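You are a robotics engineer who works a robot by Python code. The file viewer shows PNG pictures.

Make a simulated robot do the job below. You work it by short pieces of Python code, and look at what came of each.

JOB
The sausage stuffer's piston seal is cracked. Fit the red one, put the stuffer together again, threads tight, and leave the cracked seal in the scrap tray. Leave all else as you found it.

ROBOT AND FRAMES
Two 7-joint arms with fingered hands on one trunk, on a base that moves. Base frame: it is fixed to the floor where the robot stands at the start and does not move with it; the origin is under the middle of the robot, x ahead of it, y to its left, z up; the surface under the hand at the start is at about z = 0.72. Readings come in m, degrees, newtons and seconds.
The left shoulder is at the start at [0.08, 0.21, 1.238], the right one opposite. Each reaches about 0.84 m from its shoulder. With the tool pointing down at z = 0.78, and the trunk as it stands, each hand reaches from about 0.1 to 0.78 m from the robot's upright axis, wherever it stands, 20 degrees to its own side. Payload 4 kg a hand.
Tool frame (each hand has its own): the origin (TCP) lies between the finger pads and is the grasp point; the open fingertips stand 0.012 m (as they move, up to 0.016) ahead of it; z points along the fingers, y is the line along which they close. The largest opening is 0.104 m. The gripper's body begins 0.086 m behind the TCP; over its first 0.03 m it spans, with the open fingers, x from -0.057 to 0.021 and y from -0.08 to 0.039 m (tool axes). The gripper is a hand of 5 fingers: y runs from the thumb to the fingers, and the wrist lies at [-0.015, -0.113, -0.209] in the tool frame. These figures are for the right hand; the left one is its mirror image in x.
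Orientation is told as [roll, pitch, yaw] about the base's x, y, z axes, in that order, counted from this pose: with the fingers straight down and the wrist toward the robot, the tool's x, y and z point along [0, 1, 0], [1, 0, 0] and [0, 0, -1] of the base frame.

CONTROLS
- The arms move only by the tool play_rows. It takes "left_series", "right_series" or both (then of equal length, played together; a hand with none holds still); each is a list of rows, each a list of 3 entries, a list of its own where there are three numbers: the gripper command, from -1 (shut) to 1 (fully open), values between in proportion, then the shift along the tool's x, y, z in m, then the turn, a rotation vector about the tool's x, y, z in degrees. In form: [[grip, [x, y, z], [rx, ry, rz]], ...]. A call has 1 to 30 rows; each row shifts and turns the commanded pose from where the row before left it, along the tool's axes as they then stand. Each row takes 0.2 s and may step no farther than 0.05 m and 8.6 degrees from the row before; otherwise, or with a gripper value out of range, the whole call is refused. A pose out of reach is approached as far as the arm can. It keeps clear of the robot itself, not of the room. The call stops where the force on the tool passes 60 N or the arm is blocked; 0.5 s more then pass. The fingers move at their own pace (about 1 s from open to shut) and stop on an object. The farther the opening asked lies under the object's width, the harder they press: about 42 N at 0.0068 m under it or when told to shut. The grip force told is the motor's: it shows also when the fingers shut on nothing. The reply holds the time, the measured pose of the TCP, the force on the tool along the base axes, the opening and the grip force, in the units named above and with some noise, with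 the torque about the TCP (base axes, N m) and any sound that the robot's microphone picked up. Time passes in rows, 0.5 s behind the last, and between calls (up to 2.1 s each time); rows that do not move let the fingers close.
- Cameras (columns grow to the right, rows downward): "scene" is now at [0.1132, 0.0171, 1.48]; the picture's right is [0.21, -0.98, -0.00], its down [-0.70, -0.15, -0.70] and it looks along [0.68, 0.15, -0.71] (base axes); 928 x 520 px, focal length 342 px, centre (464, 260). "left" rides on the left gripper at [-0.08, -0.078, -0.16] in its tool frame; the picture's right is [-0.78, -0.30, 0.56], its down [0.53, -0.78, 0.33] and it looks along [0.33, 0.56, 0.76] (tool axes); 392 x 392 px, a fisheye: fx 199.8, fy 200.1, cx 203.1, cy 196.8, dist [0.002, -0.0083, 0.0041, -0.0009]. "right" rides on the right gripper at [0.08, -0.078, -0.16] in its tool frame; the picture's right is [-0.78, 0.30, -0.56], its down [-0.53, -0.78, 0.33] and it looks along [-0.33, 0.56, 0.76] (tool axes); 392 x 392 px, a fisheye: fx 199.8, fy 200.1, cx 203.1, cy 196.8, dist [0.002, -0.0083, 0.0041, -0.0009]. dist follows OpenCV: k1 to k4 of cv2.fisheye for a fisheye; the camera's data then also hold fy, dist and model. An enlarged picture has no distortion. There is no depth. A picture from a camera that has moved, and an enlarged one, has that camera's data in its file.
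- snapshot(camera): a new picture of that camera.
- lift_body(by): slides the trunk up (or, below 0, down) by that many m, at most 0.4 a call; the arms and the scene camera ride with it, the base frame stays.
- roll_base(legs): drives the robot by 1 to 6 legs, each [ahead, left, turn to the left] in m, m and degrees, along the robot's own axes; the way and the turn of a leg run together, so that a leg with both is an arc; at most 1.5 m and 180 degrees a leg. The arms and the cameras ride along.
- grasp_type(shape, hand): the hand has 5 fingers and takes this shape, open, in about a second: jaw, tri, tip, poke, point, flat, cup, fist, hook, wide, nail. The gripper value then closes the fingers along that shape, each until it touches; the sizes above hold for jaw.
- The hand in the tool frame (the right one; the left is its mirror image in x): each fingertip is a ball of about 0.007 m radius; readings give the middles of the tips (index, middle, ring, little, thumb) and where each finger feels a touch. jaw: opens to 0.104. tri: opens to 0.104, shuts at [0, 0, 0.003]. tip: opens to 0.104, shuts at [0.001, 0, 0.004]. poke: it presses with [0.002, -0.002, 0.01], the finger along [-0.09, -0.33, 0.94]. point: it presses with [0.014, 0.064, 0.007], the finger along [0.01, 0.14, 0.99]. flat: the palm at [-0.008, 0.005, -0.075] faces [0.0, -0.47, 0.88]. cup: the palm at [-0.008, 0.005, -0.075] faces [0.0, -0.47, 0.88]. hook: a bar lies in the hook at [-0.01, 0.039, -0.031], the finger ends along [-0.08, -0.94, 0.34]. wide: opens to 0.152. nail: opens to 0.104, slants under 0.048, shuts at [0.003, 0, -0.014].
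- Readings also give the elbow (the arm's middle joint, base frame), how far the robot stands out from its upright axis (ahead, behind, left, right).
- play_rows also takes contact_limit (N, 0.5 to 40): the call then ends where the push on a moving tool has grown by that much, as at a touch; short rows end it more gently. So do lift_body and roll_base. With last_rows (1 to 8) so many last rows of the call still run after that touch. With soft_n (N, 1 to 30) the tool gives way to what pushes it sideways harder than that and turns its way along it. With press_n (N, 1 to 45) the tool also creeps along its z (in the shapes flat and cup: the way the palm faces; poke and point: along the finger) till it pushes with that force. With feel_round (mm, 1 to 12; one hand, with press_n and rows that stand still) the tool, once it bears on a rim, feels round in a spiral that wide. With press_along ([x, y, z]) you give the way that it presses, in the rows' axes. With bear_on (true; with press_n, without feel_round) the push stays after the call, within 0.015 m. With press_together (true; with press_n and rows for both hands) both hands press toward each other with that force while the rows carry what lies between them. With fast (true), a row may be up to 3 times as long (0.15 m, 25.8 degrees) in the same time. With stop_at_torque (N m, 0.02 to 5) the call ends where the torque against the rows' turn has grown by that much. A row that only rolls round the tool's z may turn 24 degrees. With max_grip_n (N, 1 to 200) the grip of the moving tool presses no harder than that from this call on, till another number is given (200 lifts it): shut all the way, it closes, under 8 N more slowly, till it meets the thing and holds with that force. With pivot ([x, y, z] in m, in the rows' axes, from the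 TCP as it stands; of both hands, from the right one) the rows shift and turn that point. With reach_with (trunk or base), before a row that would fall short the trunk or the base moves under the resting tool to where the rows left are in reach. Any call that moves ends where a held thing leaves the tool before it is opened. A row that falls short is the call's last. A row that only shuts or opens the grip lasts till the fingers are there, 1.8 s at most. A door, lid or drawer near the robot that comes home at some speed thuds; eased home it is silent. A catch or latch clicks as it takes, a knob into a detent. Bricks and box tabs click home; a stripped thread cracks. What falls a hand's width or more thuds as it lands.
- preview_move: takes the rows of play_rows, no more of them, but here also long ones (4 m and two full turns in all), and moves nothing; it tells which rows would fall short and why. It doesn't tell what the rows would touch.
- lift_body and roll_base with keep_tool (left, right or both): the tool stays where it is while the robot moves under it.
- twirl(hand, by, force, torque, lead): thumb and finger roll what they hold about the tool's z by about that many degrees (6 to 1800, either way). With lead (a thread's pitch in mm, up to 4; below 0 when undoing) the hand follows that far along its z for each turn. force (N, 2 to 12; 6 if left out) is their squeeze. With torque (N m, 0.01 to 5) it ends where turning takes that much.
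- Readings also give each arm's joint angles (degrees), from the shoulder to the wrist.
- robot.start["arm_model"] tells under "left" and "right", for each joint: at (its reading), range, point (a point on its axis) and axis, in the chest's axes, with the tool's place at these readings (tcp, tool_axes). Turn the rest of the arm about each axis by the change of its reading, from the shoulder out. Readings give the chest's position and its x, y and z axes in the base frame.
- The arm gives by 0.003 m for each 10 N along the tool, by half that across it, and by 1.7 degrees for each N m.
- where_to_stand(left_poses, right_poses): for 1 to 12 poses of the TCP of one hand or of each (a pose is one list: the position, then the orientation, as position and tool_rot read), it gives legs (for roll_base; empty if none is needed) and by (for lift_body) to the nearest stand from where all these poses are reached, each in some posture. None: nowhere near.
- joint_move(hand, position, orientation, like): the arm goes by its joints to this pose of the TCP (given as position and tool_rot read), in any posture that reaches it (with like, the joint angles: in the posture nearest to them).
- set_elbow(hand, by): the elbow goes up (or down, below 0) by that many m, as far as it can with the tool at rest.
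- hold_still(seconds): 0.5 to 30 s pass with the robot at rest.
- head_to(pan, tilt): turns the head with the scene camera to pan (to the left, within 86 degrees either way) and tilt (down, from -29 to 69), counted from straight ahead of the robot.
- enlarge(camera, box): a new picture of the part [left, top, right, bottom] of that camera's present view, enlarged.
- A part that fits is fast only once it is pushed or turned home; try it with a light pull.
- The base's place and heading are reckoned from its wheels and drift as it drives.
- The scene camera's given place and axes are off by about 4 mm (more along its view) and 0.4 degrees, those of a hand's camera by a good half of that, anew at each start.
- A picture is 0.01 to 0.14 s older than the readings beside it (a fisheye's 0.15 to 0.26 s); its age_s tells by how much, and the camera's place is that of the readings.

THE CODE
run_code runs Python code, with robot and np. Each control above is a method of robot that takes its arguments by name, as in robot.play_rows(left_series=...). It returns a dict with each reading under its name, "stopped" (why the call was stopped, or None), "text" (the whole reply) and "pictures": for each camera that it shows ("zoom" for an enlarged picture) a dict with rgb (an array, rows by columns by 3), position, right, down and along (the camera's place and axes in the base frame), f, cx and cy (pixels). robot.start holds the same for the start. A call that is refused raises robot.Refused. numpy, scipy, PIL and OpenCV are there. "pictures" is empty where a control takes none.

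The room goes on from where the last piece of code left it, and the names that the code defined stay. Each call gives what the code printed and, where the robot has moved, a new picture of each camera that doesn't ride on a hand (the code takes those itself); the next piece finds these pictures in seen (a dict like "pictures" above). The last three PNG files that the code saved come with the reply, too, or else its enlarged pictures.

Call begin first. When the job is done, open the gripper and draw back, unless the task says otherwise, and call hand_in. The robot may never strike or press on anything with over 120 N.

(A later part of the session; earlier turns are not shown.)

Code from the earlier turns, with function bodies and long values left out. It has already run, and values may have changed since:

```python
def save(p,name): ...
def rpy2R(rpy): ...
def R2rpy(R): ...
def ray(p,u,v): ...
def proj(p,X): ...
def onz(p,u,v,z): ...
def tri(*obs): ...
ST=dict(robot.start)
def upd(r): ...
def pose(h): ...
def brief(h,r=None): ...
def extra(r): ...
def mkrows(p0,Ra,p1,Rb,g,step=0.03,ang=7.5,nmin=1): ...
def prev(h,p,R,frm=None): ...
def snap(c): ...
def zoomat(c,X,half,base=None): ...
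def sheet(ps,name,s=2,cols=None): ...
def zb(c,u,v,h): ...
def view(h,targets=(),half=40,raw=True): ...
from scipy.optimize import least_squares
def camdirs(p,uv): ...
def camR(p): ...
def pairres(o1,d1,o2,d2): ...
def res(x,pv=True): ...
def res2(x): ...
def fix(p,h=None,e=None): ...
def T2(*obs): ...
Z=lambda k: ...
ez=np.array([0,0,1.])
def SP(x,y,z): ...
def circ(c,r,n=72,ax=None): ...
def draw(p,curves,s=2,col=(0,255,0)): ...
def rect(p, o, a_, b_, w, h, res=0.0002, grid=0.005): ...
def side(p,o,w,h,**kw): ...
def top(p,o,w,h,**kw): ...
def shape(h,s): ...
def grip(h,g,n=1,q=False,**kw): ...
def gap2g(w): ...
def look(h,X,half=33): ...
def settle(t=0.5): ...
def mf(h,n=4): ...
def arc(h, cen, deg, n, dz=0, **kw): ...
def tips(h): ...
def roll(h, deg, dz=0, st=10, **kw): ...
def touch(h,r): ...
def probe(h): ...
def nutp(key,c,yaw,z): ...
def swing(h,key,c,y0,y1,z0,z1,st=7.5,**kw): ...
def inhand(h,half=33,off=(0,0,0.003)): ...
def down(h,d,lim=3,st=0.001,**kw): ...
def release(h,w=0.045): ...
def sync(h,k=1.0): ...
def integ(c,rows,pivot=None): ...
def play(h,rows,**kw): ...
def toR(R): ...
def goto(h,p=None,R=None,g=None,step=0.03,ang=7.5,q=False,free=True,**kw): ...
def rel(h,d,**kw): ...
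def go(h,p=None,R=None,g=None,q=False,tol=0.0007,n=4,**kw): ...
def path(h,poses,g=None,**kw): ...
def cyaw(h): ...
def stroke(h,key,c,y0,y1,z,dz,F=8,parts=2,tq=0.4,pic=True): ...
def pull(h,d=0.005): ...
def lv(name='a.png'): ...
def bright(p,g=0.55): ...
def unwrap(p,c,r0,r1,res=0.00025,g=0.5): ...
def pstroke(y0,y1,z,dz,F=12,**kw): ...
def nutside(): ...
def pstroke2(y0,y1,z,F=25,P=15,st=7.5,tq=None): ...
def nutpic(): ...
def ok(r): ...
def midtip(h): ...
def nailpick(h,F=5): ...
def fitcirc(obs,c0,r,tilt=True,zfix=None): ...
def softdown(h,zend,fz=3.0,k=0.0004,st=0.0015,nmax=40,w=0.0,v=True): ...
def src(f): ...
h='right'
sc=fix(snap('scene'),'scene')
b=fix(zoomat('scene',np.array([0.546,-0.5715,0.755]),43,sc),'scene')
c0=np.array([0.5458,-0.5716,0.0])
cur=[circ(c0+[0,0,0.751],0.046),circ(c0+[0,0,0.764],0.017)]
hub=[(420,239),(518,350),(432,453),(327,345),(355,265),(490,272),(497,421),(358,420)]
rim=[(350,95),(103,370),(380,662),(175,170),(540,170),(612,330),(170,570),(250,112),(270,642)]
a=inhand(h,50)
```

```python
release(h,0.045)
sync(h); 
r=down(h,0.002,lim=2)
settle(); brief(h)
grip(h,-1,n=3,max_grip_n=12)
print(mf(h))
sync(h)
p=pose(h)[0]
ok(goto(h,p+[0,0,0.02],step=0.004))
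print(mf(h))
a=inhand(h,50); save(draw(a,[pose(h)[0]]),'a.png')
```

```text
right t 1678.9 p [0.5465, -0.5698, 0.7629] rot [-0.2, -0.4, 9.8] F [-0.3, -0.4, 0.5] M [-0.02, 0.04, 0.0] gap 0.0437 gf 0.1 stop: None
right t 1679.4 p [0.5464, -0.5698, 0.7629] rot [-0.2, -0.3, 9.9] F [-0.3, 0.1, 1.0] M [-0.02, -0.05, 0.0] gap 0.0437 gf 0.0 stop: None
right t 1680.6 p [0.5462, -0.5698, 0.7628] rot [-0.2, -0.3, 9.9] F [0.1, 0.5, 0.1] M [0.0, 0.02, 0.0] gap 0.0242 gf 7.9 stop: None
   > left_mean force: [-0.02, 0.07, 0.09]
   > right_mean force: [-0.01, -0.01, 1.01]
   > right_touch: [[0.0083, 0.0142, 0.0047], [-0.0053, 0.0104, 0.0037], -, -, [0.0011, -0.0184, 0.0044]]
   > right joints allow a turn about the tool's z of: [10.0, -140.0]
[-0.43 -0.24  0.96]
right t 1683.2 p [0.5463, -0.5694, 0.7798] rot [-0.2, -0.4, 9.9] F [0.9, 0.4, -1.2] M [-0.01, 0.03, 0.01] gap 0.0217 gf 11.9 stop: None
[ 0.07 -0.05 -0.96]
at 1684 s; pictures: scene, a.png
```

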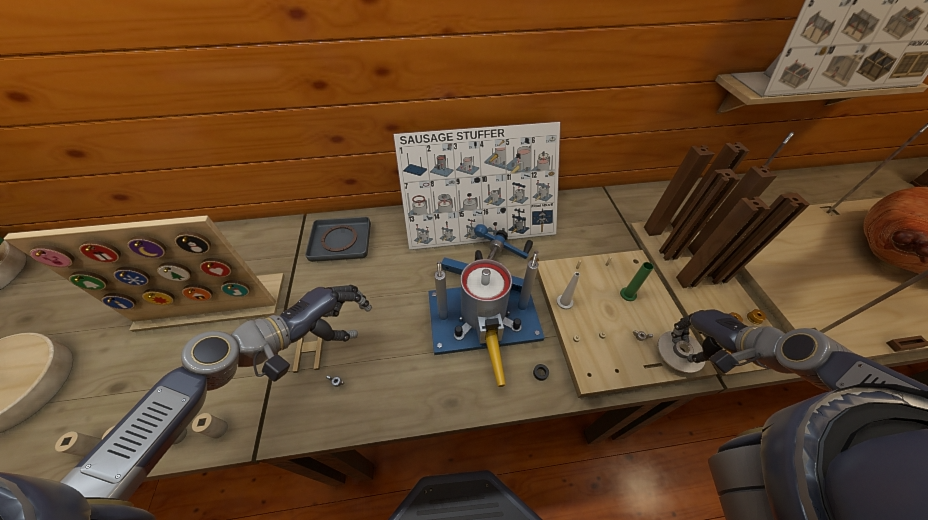

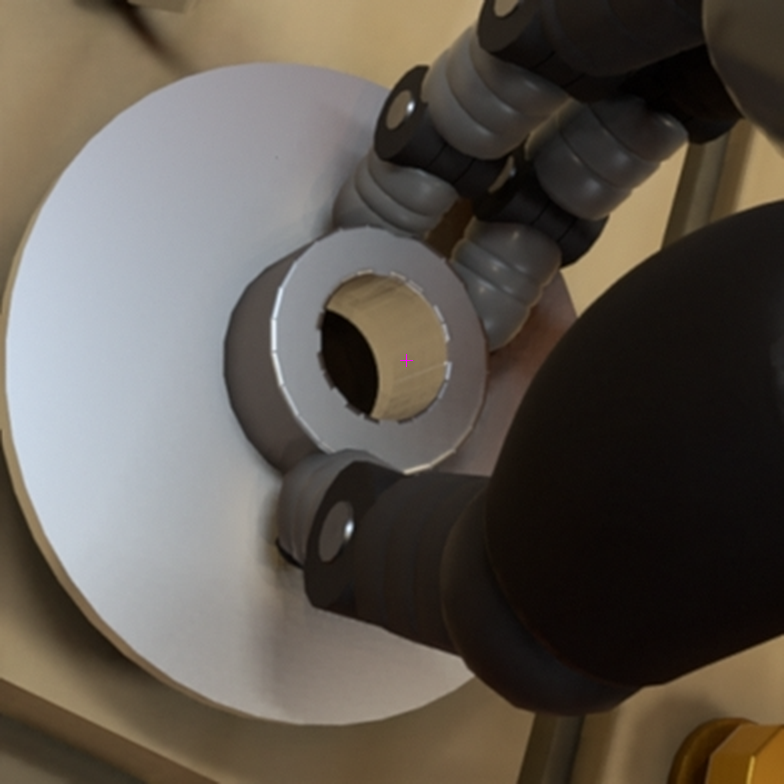

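```python
r=settle(3); brief(h); print(ST['right_touch'])
a2=inhand(h,50)
p,R=pose(h)
hub=[(368,227),(487,365),(412,471),(272,350),(300,255),(440,254),(468,435),(300,425)]
x,e=fitcirc([(a,hub,None,2)],p,0.017,tilt=False); print(x,e,R.T@(x[:3]-p))
rim=[(275,64),(5,350),(310,725),(100,130),(430,700),(80,620),(400,95),(30,230),(190,700)]
x,e=fitcirc([(a,rim,None,2)],p-[0,0,0.01],0.0465,tilt=True); print(x,e,R.T@(x[:3]-p))
sheet([a,a2],'a.png')
```

```text
right t 1687.1 p [0.5462, -0.5695, 0.7796] rot [-0.2, -0.3, 9.9] F [0.1, -0.3, -1.2] M [0.01, 0.03, -0.01] gap 0.0206 gf 12.5 stop: None
[[0.0087, 0.0137, 0.004], [-0.0074, 0.0106, 0.0041], None, None, [0.0, -0.0162, 0.0028]]
[ 0.5451 -0.5655  0.7803  0.      0.    ] 0.00018787290064135713 [ 0.0041 -0.0004 -0.0007]
[ 0.5445 -0.5657  0.7652 -0.0486 -0.0102] 0.0003567167725469846 [ 0.0041 -0.0011  0.0144]
at 1687 s; pictures: scene, a.png
```

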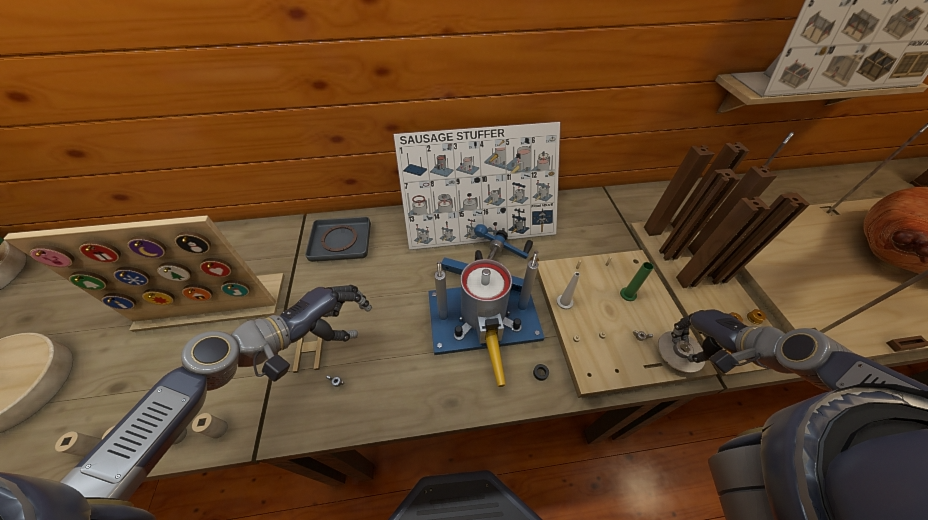

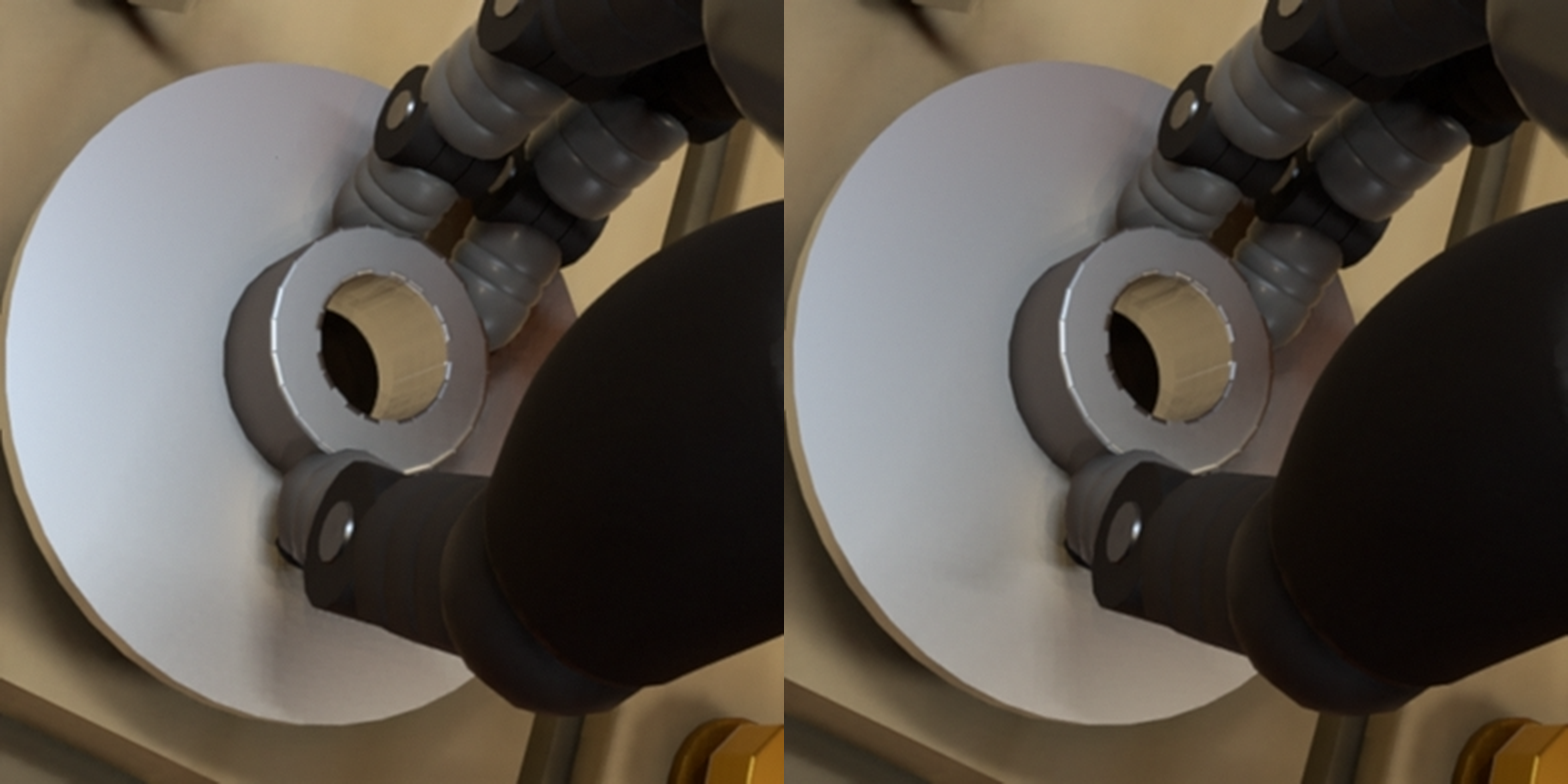

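```python
sync(h)
r=down(h,0.019,lim=2,st=0.002)
print(mf(h))
release(h,0.05)
settle(); brief(h)
a=inhand(h,50); save(draw(a,[pose(h)[0]]),'a.png')
```

```text
right t 1690.0 p [0.547, -0.5682, 0.7607] rot [-0.2, -0.3, 9.9] F [-0.3, 0.0, -0.3] M [0.0, 0.04, 0.01] gap 0.0213 gf 11.9 stop: stopped in row 10 (right hand): the force on the tool changed by as much as was asked; the commanded pose now lies on the row's line, as far along as the tool got
[ 0.07 -0.17 -0.42]
right t 1695.1 p [0.5462, -0.5695, 0.7624] rot [-0.2, -0.3, 9.9] F [0.2, 0.1, 0.1] M [-0.01, 0.01, -0.01] gap 0.0494 gf 0.0 stop: None
at 1695 s; pictures: scene, a.png
```

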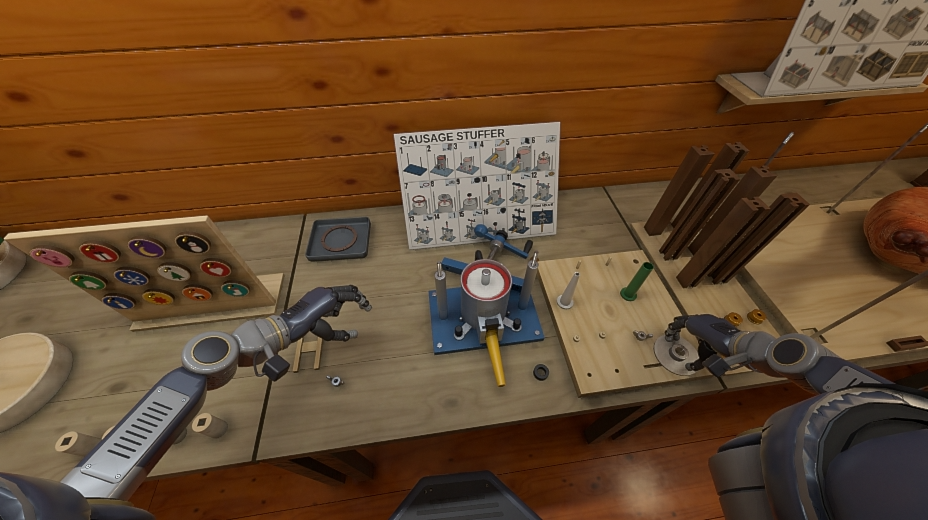

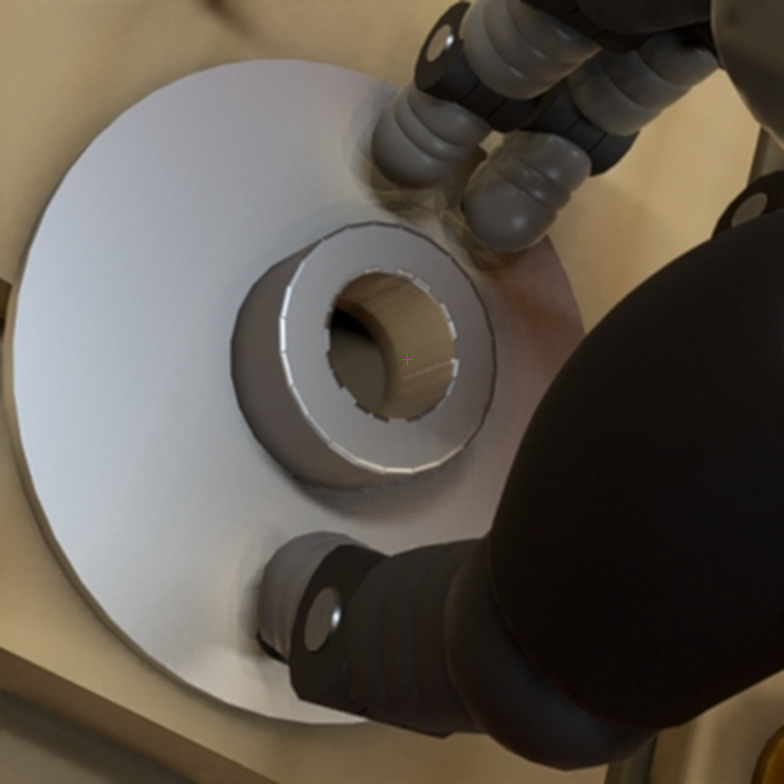

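```python
p,R=pose(h)
hub=[(372,222),(496,365),(400,472),(280,335),(310,248),(450,252),(465,443),(315,432)]
x,e=fitcirc([(a,hub,None,2)],p,0.017,tilt=False); d=R.T@(x[:3]-p); print(x,e,d)
tgt=np.array([x[0],x[1],0.7630])+R[:,1]*0.001
go(h,tgt,[0,0,10],n=3,step=0.002)
grip(h,-1,n=4,max_grip_n=12)
print(mf(h)); brief(h)
a=inhand(h,50); save(draw(a,[pose(h)[0]]),'a.png')
```

```text
[ 0.5465 -0.5663  0.7628  0.      0.    ] 0.00016032858968881652 [ 0.0031  0.0008 -0.0004]
right t 1699.0 p [0.547, -0.5656, 0.7629] rot [-0.1, 0.0, 10.1] F [0.6, 0.3, 0.4] M [0.01, -0.05, -0.01] gap 0.0495 gf 0.0 stop: None
   err mm [-0.5  0.5 -0.1] iters 3
right t 1701.1 p [0.5471, -0.5656, 0.7626] rot [-0.1, -0.1, 10.1] F [0.1, -0.1, -0.1] M [0.02, 0.0, 0.0] gap 0.0224 gf 12.2 stop: None
   > left_mean force: [0.14, 0.05, -0.09]
   > right_mean force: [-0.03, 0.01, 0.11]
   > right_touch: [[0.0088, 0.0133, 0.0043], [-0.0059, 0.0108, 0.0037], -, -, [0.0001, -0.0185, 0.003]]
   > right joints allow a turn about the tool's z of: [10.0, -140.0]
[-0.29 -0.03 -0.01]
right t 1702.1 p [0.547, -0.5656, 0.7628] rot [-0.1, -0.1, 10.1] F [-0.3, 0.4, 0.6] M [0.01, -0.02, 0.05] gap 0.0224 gf 12.6 stop: None
at 1702 s; pictures: scene, a.png
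```

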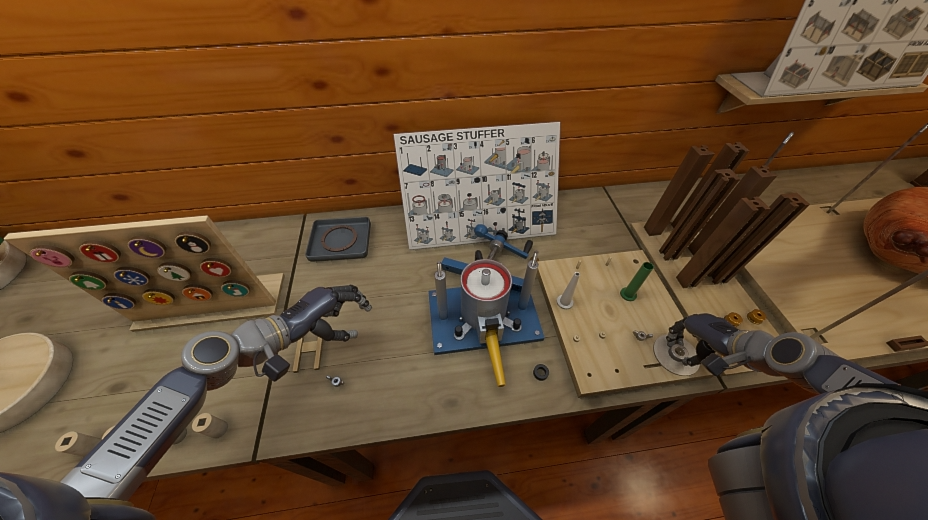

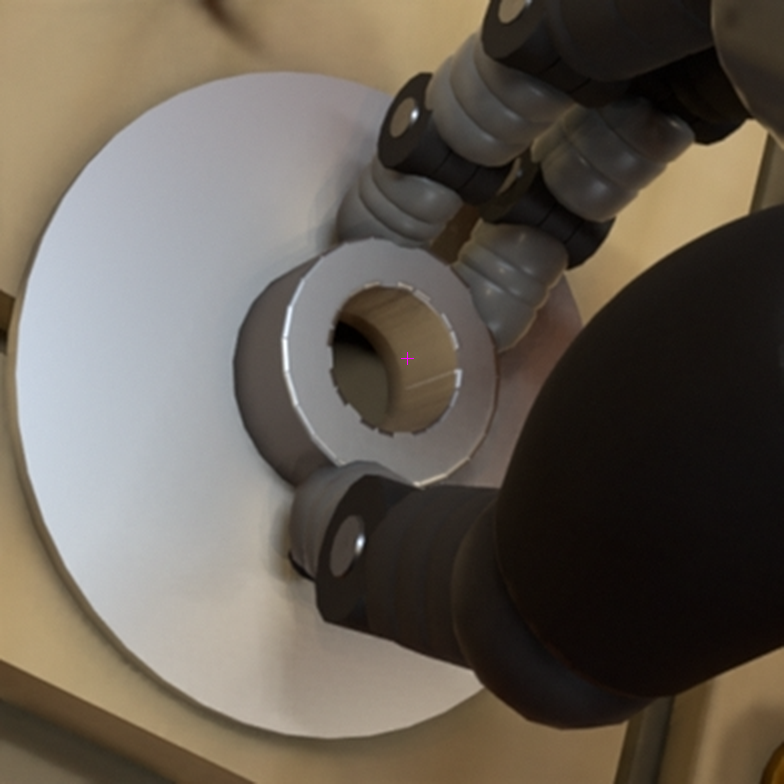

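```python
sync(h); p=pose(h)[0]
ok(goto(h,p+[0,0,0.02],step=0.004))
for i in range(3):
    settle(2); print(ST['right_finger_gap'],ST['right_touch'])
a2=inhand(h,50); sheet([a,a2],'a.png')
```

```text
right t 1703.8 p [0.5483, -0.5656, 0.7834] rot [-0.1, 0.0, 10.1] F [0.9, 0.9, -1.0] M [-0.01, -0.01, 0.06] gap 0.0224 gf 11.9 stop: None
0.0218 [[0.008, 0.0128, 0.0055], [-0.0061, 0.0103, 0.0031], None, None, [0.0015, -0.0177, 0.0037]]
0.0207 [[0.0082, 0.0129, 0.0033], [-0.0051, 0.01, 0.0029], None, None, [0.0004, -0.0176, 0.0027]]
0.0205 [[0.0073, 0.0134, 0.0043], [-0.0066, 0.0096, 0.003], None, None, [0.0011, -0.0172, 0.0038]]
at 1710 s; pictures: scene, a.png
```

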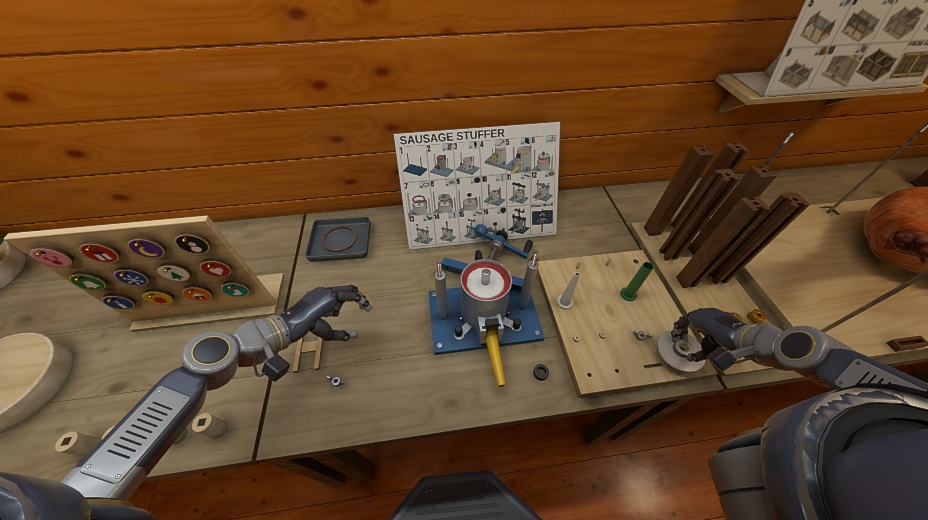

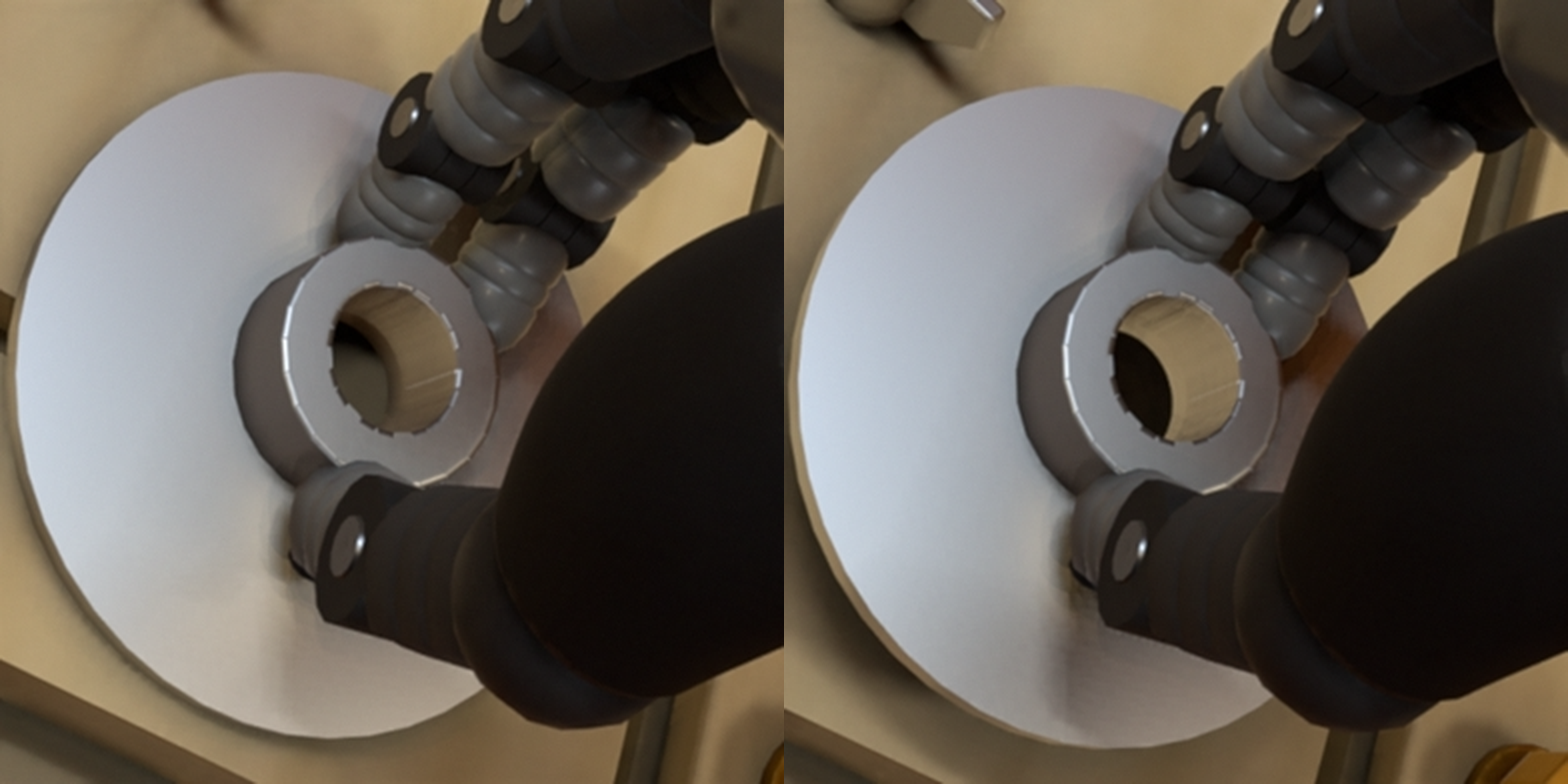

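```python
ok(goto(h,[0.54,-0.555,0.815],step=0.012,q=True))
ok(goto(h,[0.52,-0.40,0.86],[0,0,25],step=0.015,ang=4,q=True))
ok(goto(h,[0.53,-0.19,0.935],[0,0,40],step=0.015,ang=4))
print(ST['right_touch'])
ok(goto(h,[0.6515,-0.152,0.935],[0,0,40],step=0.012))
settle(); brief(h)
a=inhand(h,66,off=(0,0,0.025))
b=look('left',np.array([0.651,-0.152,0.895]),33)
sc=fix(snap('scene'),'scene'); c=fix(zoomat('scene',np.array([0.651,-0.152,0.9]),43,sc),'scene')
sheet([a,b],'a.png'); save(c,'b.png')
```

```text
right t 1717.3 p [0.529, -0.1878, 0.9366] rot [0.2, -0.1, 39.9] F [0.5, -0.1, -0.6] M [-0.01, -0.04, 0.01] gap 0.0202 gf 11.7 stop: None
[[0.0071, 0.0131, 0.004], [-0.006, 0.0094, 0.0034], None, None, [0.0003, -0.0178, 0.0032]]
right t 1720.6 p [0.653, -0.154, 0.9375] rot [-0.1, -0.1, 39.9] F [0.2, -1.3, -1.5] M [0.01, -0.01, -0.02] gap 0.0198 gf 11.9 stop: None
right t 1721.1 p [0.6532, -0.1536, 0.9376] rot [-0.1, -0.1, 39.9] F [0.5, -0.4, -0.9] M [0.0, -0.02, 0.03] gap 0.0198 gf 12.2 stop: None
at 1721 s; pictures: scene, a.png, b.png
```

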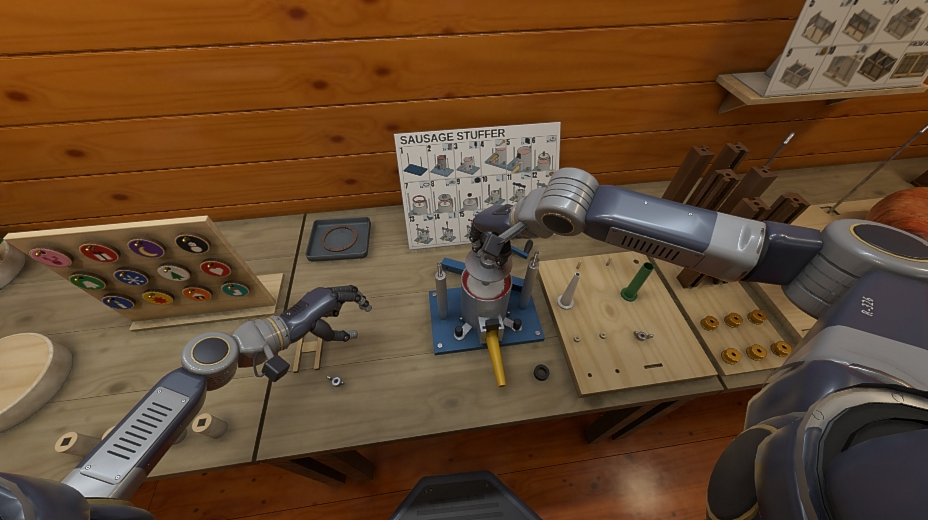

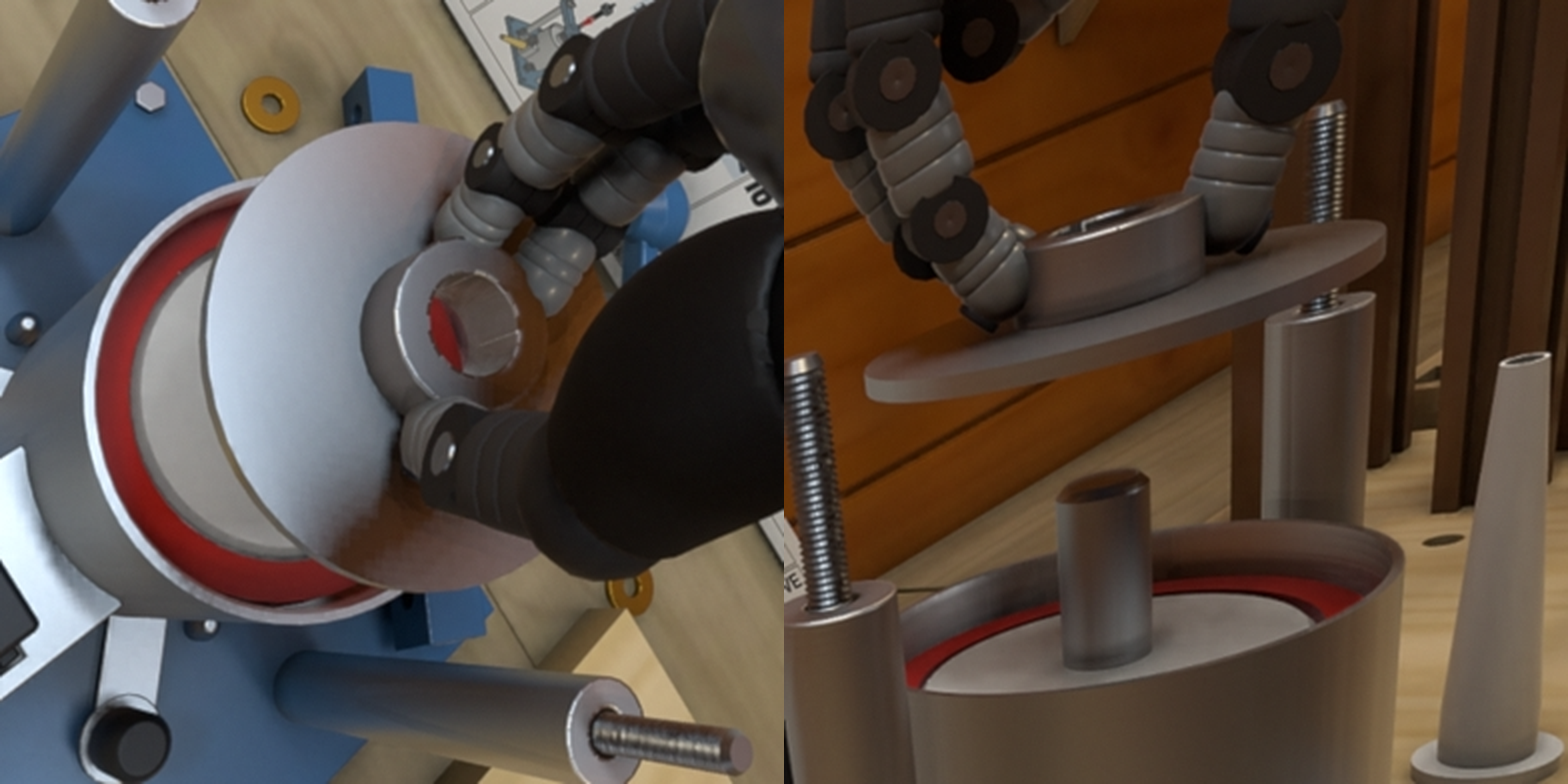

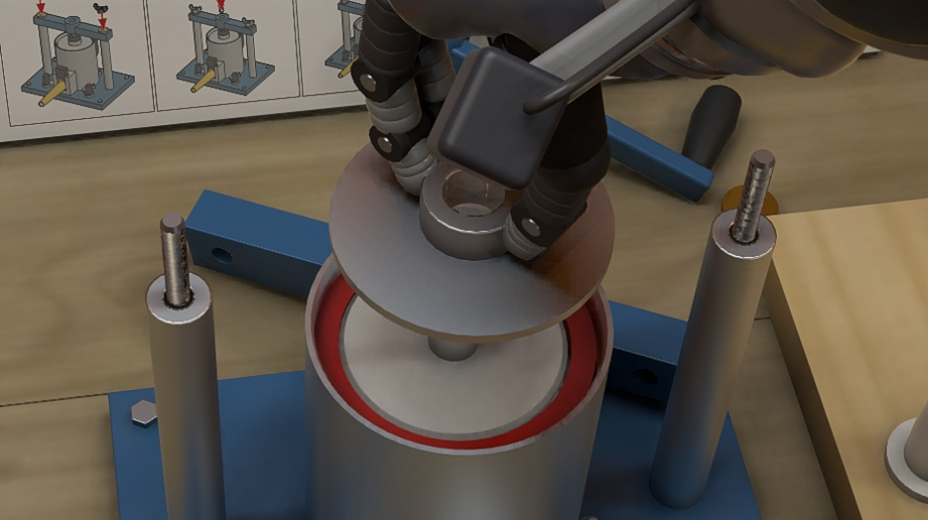

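```python
def fitc(p,pts,c0,z=None,r=None,s=2):
    def rs(x):
        zz=x[2] if z is None else z; rr=x[3] if r is None else r
        o=[np.linalg.norm(onz(p,u/s,v/s,zz)[:2]-x[:2])-rr for u,v in pts]
        return np.r_[o,1e-4*(x[2]-c0[2]),1e-4*(x[3]-0.02)]
    s_=least_squares(rs,np.r_[c0,r or 0.03],x_scale=0.001)
    x=s_.x.copy()
    if z is not None: x[2]=z
    if r is not None: x[3]=r
    return np.round(x,4),round(float(np.sqrt(np.mean(s_.fun**2)))*1000,2)
p,R=pose(h)
print('hub',fitc(a,[(462,240),(548,325),(490,403),(395,320),(415,260),(520,262),(420,380)],p,r=0.017))
print('disc',fitc(a,[(206,320),(385,123),(410,590),(255,185),(270,520),(320,135),(225,440),(500,570)],p-[0,0,0.014],r=0.0465))
print('rim',fitc(a,[(85,400),(250,178),(130,255),(128,528),(300,623),(400,595),(200,593),(180,205)],[0.651,-0.152,0.867],z=0.867))
print('scene disc',fitc(c,[(329,215),(614,232),(480,336),(370,290),(580,305),(360,150)],p-[0,0,0.014],r=0.0465,s=1))
print('scene rim',fitc(c,[(305,330),(613,335),(465,454),(350,415),(570,418),(325,262)],[0.651,-0.152,0.867],z=0.867,s=1))
def lat(p,u,v,X,s=2):
    o,d=ray(p,u/s,v/s); n=np.cross(d,ez); n/=np.linalg.norm(n); return round(float((o-np.array(X))@n)*1000,1),np.round(n,2)
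X0=[0.6513,-0.1519,0.9]
print('stem',lat(b,274,560,X0),lat(b,367,540,X0))
print('hub',lat(b,243,290,X0),lat(b,420,240,X0))
print('disc',lat(b,81,385,X0),lat(b,602,240,X0))
```

```text
hub (array([ 0.6563, -0.1524,  0.9326,  0.017 ]), 0.55)
disc (array([ 0.653 , -0.1524,  0.9208,  0.0465]), 0.32)
rim (array([ 0.6527, -0.1519,  0.867 ,  0.0531]), 0.28)
scene disc (array([ 0.6563, -0.154 ,  0.9177,  0.0465]), 0.73)
scene rim (array([ 0.6501, -0.1516,  0.867 ,  0.0527]), 0.2)
stem (-10.2, array([-0.78, -0.63,  0.  ])) (7.9, array([-0.81, -0.59,  0.  ]))
hub (-13.4, array([-0.77, -0.63,  0.  ])) (17.7, array([-0.82, -0.57,  0.  ]))
disc (-45.4, array([-0.72, -0.7 ,  0.  ])) (47.0, array([-0.86, -0.5 ,  0.  ]))
at 1721 s; pictures: none, as the robot has not moved
```

```python
sync(h); p=pose(h)[0]
ok(goto(h,[p[0]+0.001,p[1]+0.001,0.912],step=0.004,contact_limit=2.5))
settle(); brief(h)
a=inhand(h,66,off=(0,0,0.015))
b=look('left',np.array([0.651,-0.152,0.89]),33)
sc=fix(snap('scene'),'scene'); c=fix(zoomat('scene',np.array([0.651,-0.152,0.89]),43,sc),'scene')
sheet([a,b],'a.png'); save(c,'b.png')
```

```text
right t 1722.9 p [0.6547, -0.1527, 0.9099] rot [-0.1, -0.1, 39.9] F [0.3, -0.2, -2.1] M [0.02, 0.01, 0.0] gap 0.02 gf 11.7 stop: None
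right t 1723.4 p [0.6547, -0.1528, 0.9101] rot [-0.1, -0.1, 39.9] F [0.1, 0.2, -0.7] M [0.01, -0.01, -0.02] gap 0.0204 gf 11.9 stop: None
at 1723 s; pictures: scene, a.png, b.png
```

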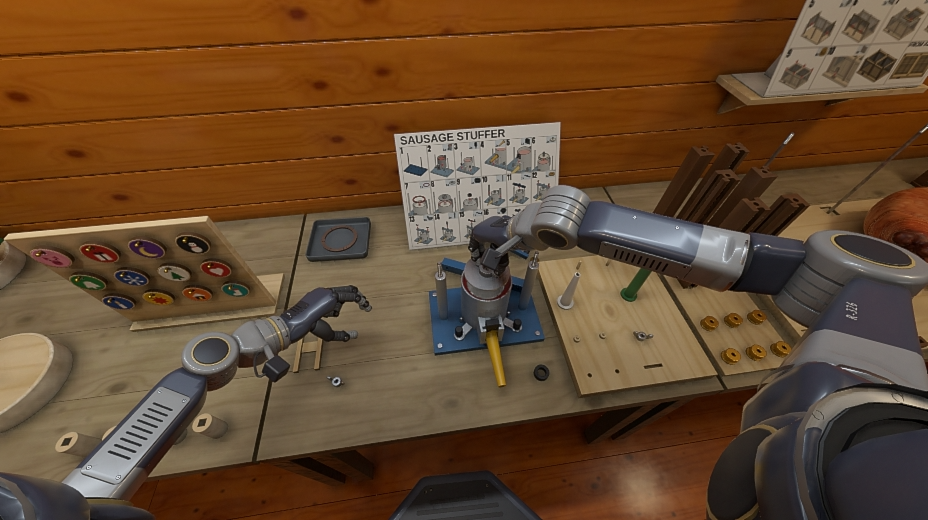

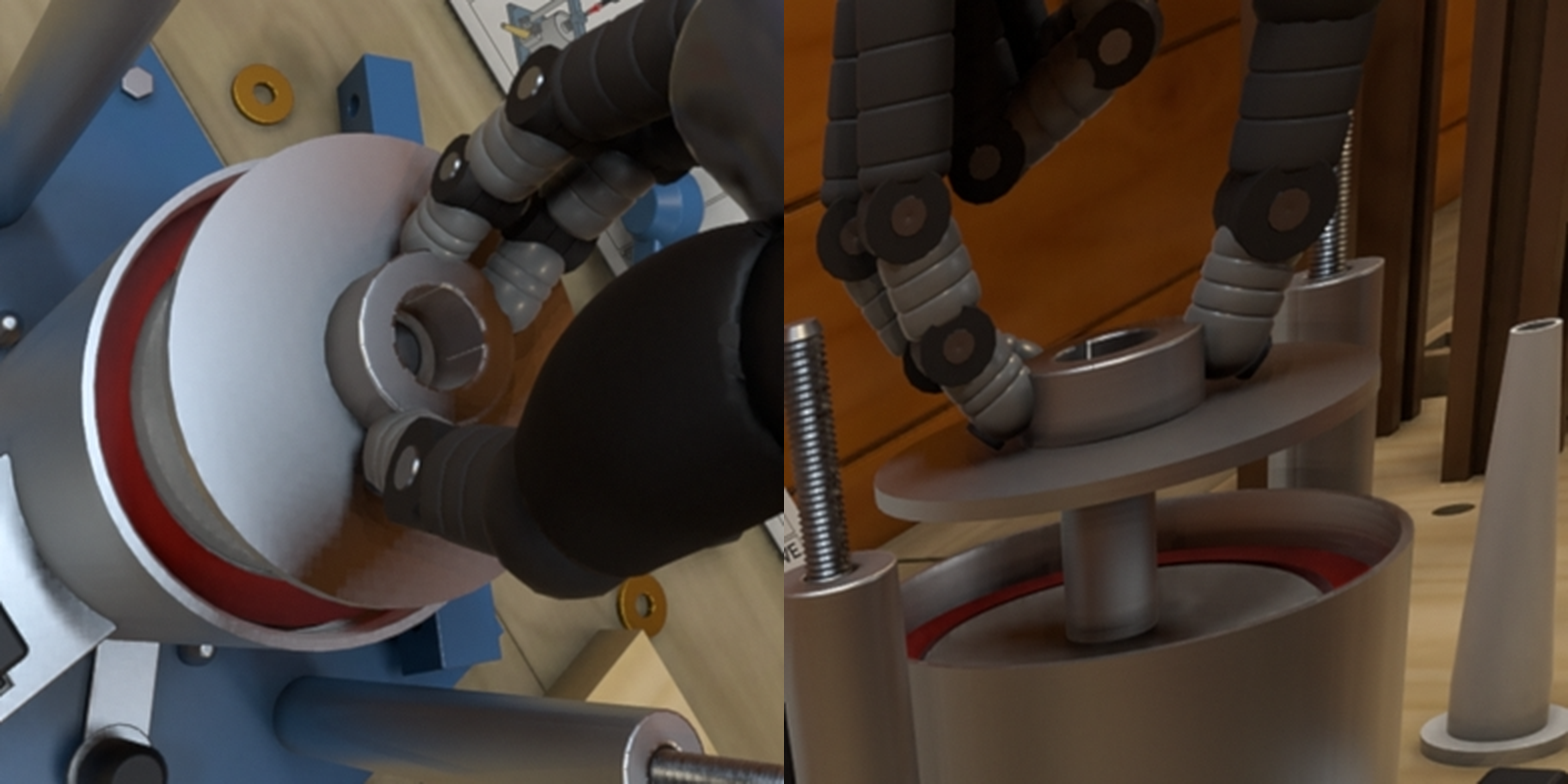

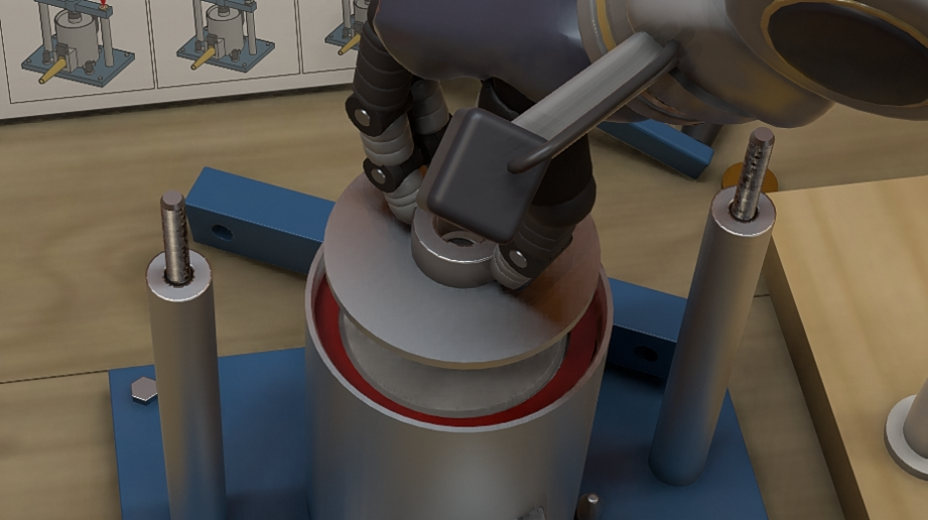

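```python
sync(h)
print(softdown(h,0.872,fz=2.0,st=0.002))
b=look('left',np.array([0.651,-0.152,0.88]),33); a=inhand(h,66)
sheet([a,b],'a.png')
```

```text
[ 0.6547 -0.1528  0.9101] [-0.2  0.1 -0.8]
   [ 0.6537 -0.1514  0.9081] [-0.2 -0.  -0.8]
   [ 0.6535 -0.1519  0.9059] [ 0.2 -0.1 -0.6]
   [ 0.6536 -0.1516  0.9036] [ 0.4  0.2 -0.8]
   [ 0.6534 -0.1525  0.9018] [ 0.2  0.3 -1.1]
   [ 0.655  -0.1521  0.8992] [ 0.4 -0.2 -1.1]
   [ 0.6532 -0.1523  0.8987] [ 0.2  0.7 -1. ]
   [ 0.6534 -0.1525  0.8969] [ 0.1 -0.1 -1. ]
   [ 0.6535 -0.152   0.8941] [-0.2 -0.1 -0.6]
   [ 0.6557 -0.1522  0.8919] [-0.3  0.  -1. ]
   [ 0.6541 -0.1518  0.8897] [ 0.2  0.  -1.1]
   [ 0.6535 -0.1521  0.8887] [ 0. -0. -1.]
   [ 0.6545 -0.1517  0.8867] [ 0.3 -0.  -0.8]
   [ 0.6543 -0.1519  0.8855] [ 0.3  0.  -0.6]
   [ 0.6537 -0.1528  0.883 ] [ 0.1  0.1 -1. ]
   [ 0.654  -0.1511  0.8797] [-0.2 -0.  -1. ]
   [ 0.6522 -0.1538  0.8781] [ 0.4 -0.2 -1. ]
   [ 0.6535 -0.1519  0.8772] [ 0.   0.  -1.1]
   [ 0.6535 -0.152   0.8744] [ 0.1 -0.4 -0.8]
   [ 0.6545 -0.1523  0.8706] [ 0.3 -0.6  0.1]
('z', array([ 0.32, -0.59,  0.06]))
at 1748 s; pictures: scene, a.png
```

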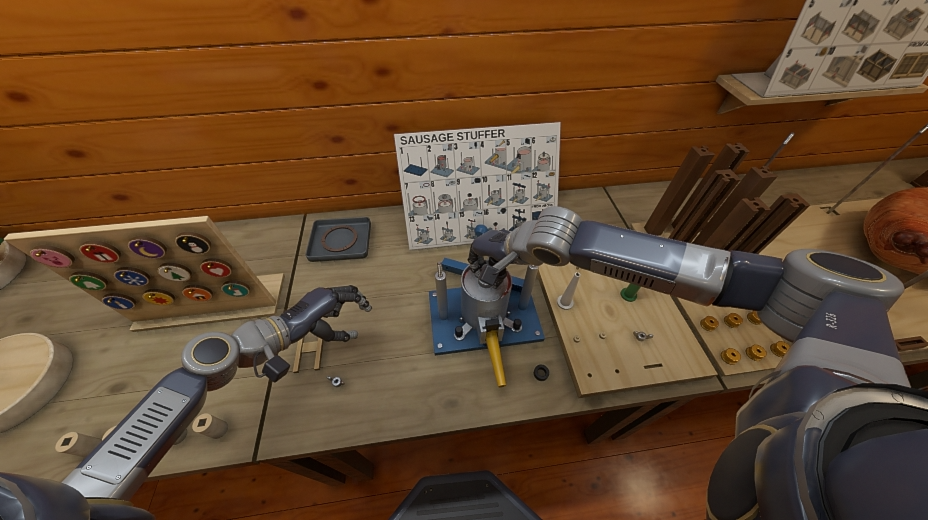

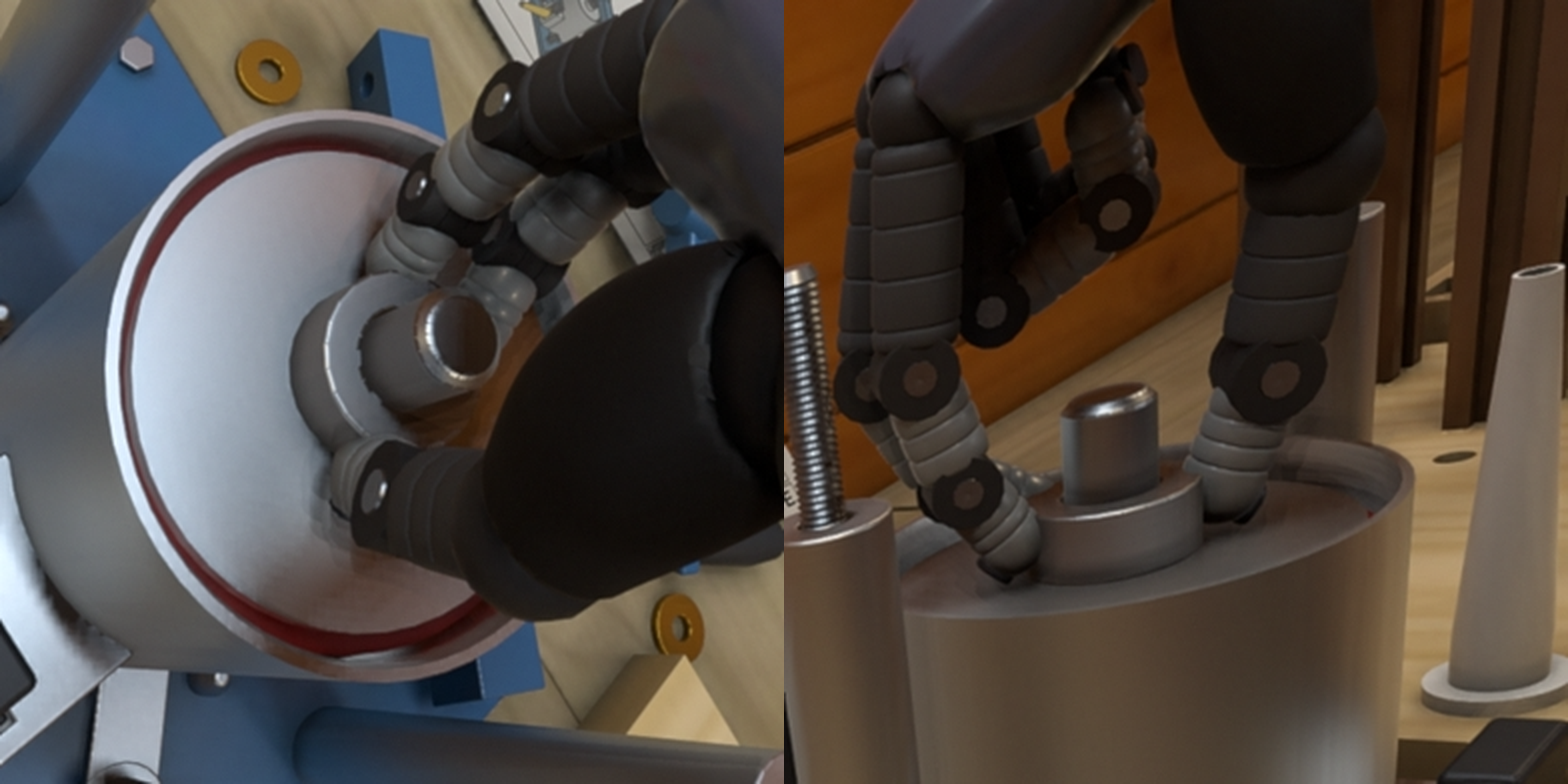

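```python
print(softdown(h,0.866,fz=4.0,st=0.0007,nmax=8))
release(h,0.046)
sync(h); p=pose(h)[0]
ok(goto(h,p+[0,0,0.07],step=0.008))
b=look('left',np.array([0.651,-0.152,0.875]),33); a=look(h,np.array([0.651,-0.152,0.87]),50)
sheet([a,b],'a.png')
```

```text
[ 0.6545 -0.1523  0.8706] [0.2 0.1 0.2]
   [ 0.6544 -0.1521  0.8704] [-0.  -0.7  1.2]
   [ 0.6544 -0.1521  0.8704] [ 0.1 -0.6  1. ]
   [ 0.6556 -0.1518  0.8718] [1.3 0.2 3. ]
   [ 0.6558 -0.1516  0.8717] [ 0.7 -0.8  3.4]
   [ 0.6561 -0.1515  0.8716] [-0.9 -0.7  5.1]
   [ 0.6559 -0.152   0.8717] [-0.2  1.3  3.7]
   [ 0.6559 -0.1518  0.8716] [0.3 0.3 4.9]
('force', array([0.29, 0.31, 4.88]))
right t 1762.5 p [0.6538, -0.1535, 0.9396] rot [-0.2, -0.2, 40.0] F [0.4, 0.4, -0.4] M [0.01, -0.04, -0.03] gap 0.0451 gf 0.0 stop: None
at 1762 s; pictures: scene, a.png
```

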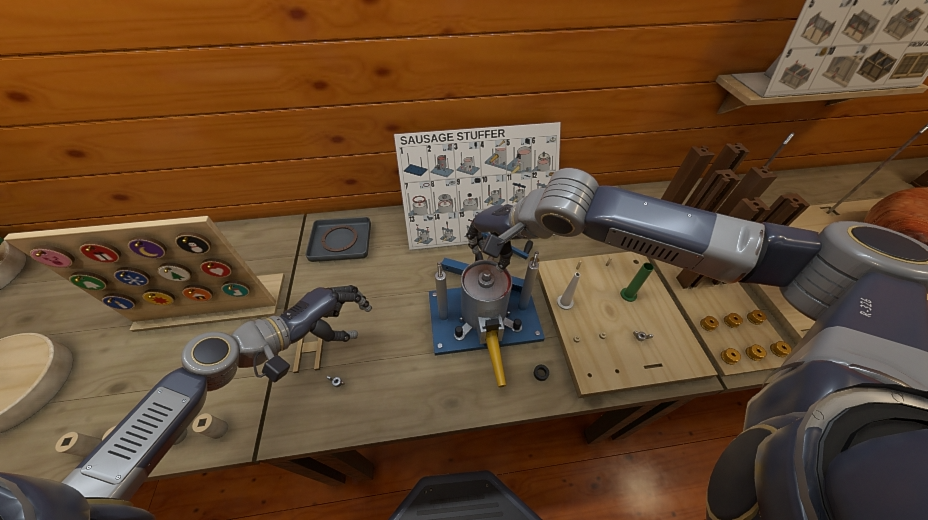

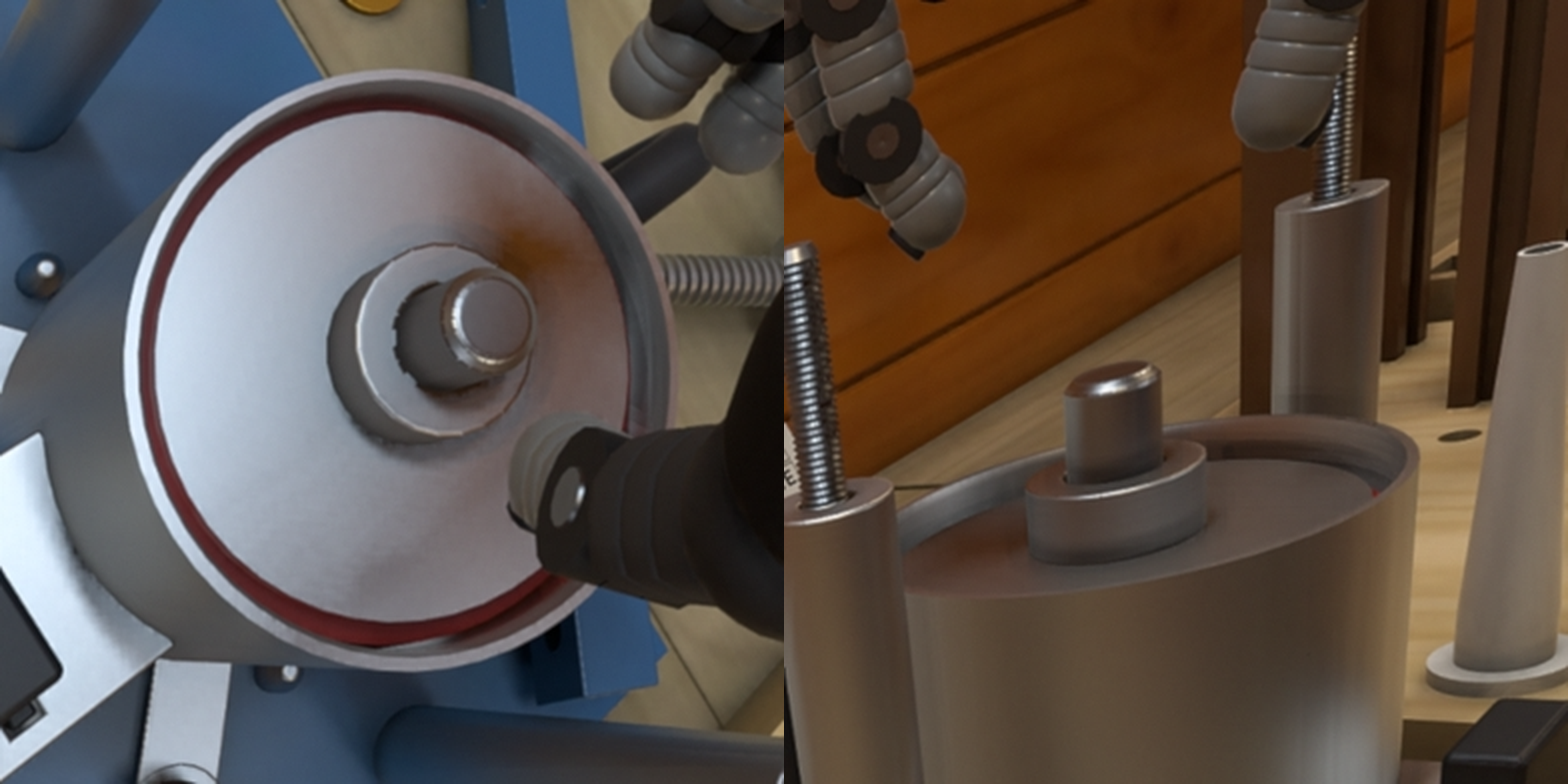

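```python
ok(goto(h,[0.54,-0.19,0.945],[0,0,35],g=gap2g(0.05),q=True))
ok(goto(h,[0.5108,-0.2743,0.83],[0,0,20],q=True))
go(h,[0.5108,-0.2743,0.76],[0,0,20],n=2)
a=look(h,np.array([0.5108,-0.2743,0.73]),33)
save(draw(a,[circ([0.5108,-0.2743,0.7335],0.016)]),'a.png')
```

```text
right t 1769.2 p [0.5084, -0.2743, 0.761] rot [0.2, 0.2, 20.0] F [0.7, -0.7, 0.2] M [0.0, -0.01, 0.01] gap 0.0483 gf 0.0 stop: None
   err mm [-2.4  0.   1. ] iters 2
at 1769 s; pictures: scene, a.png
```

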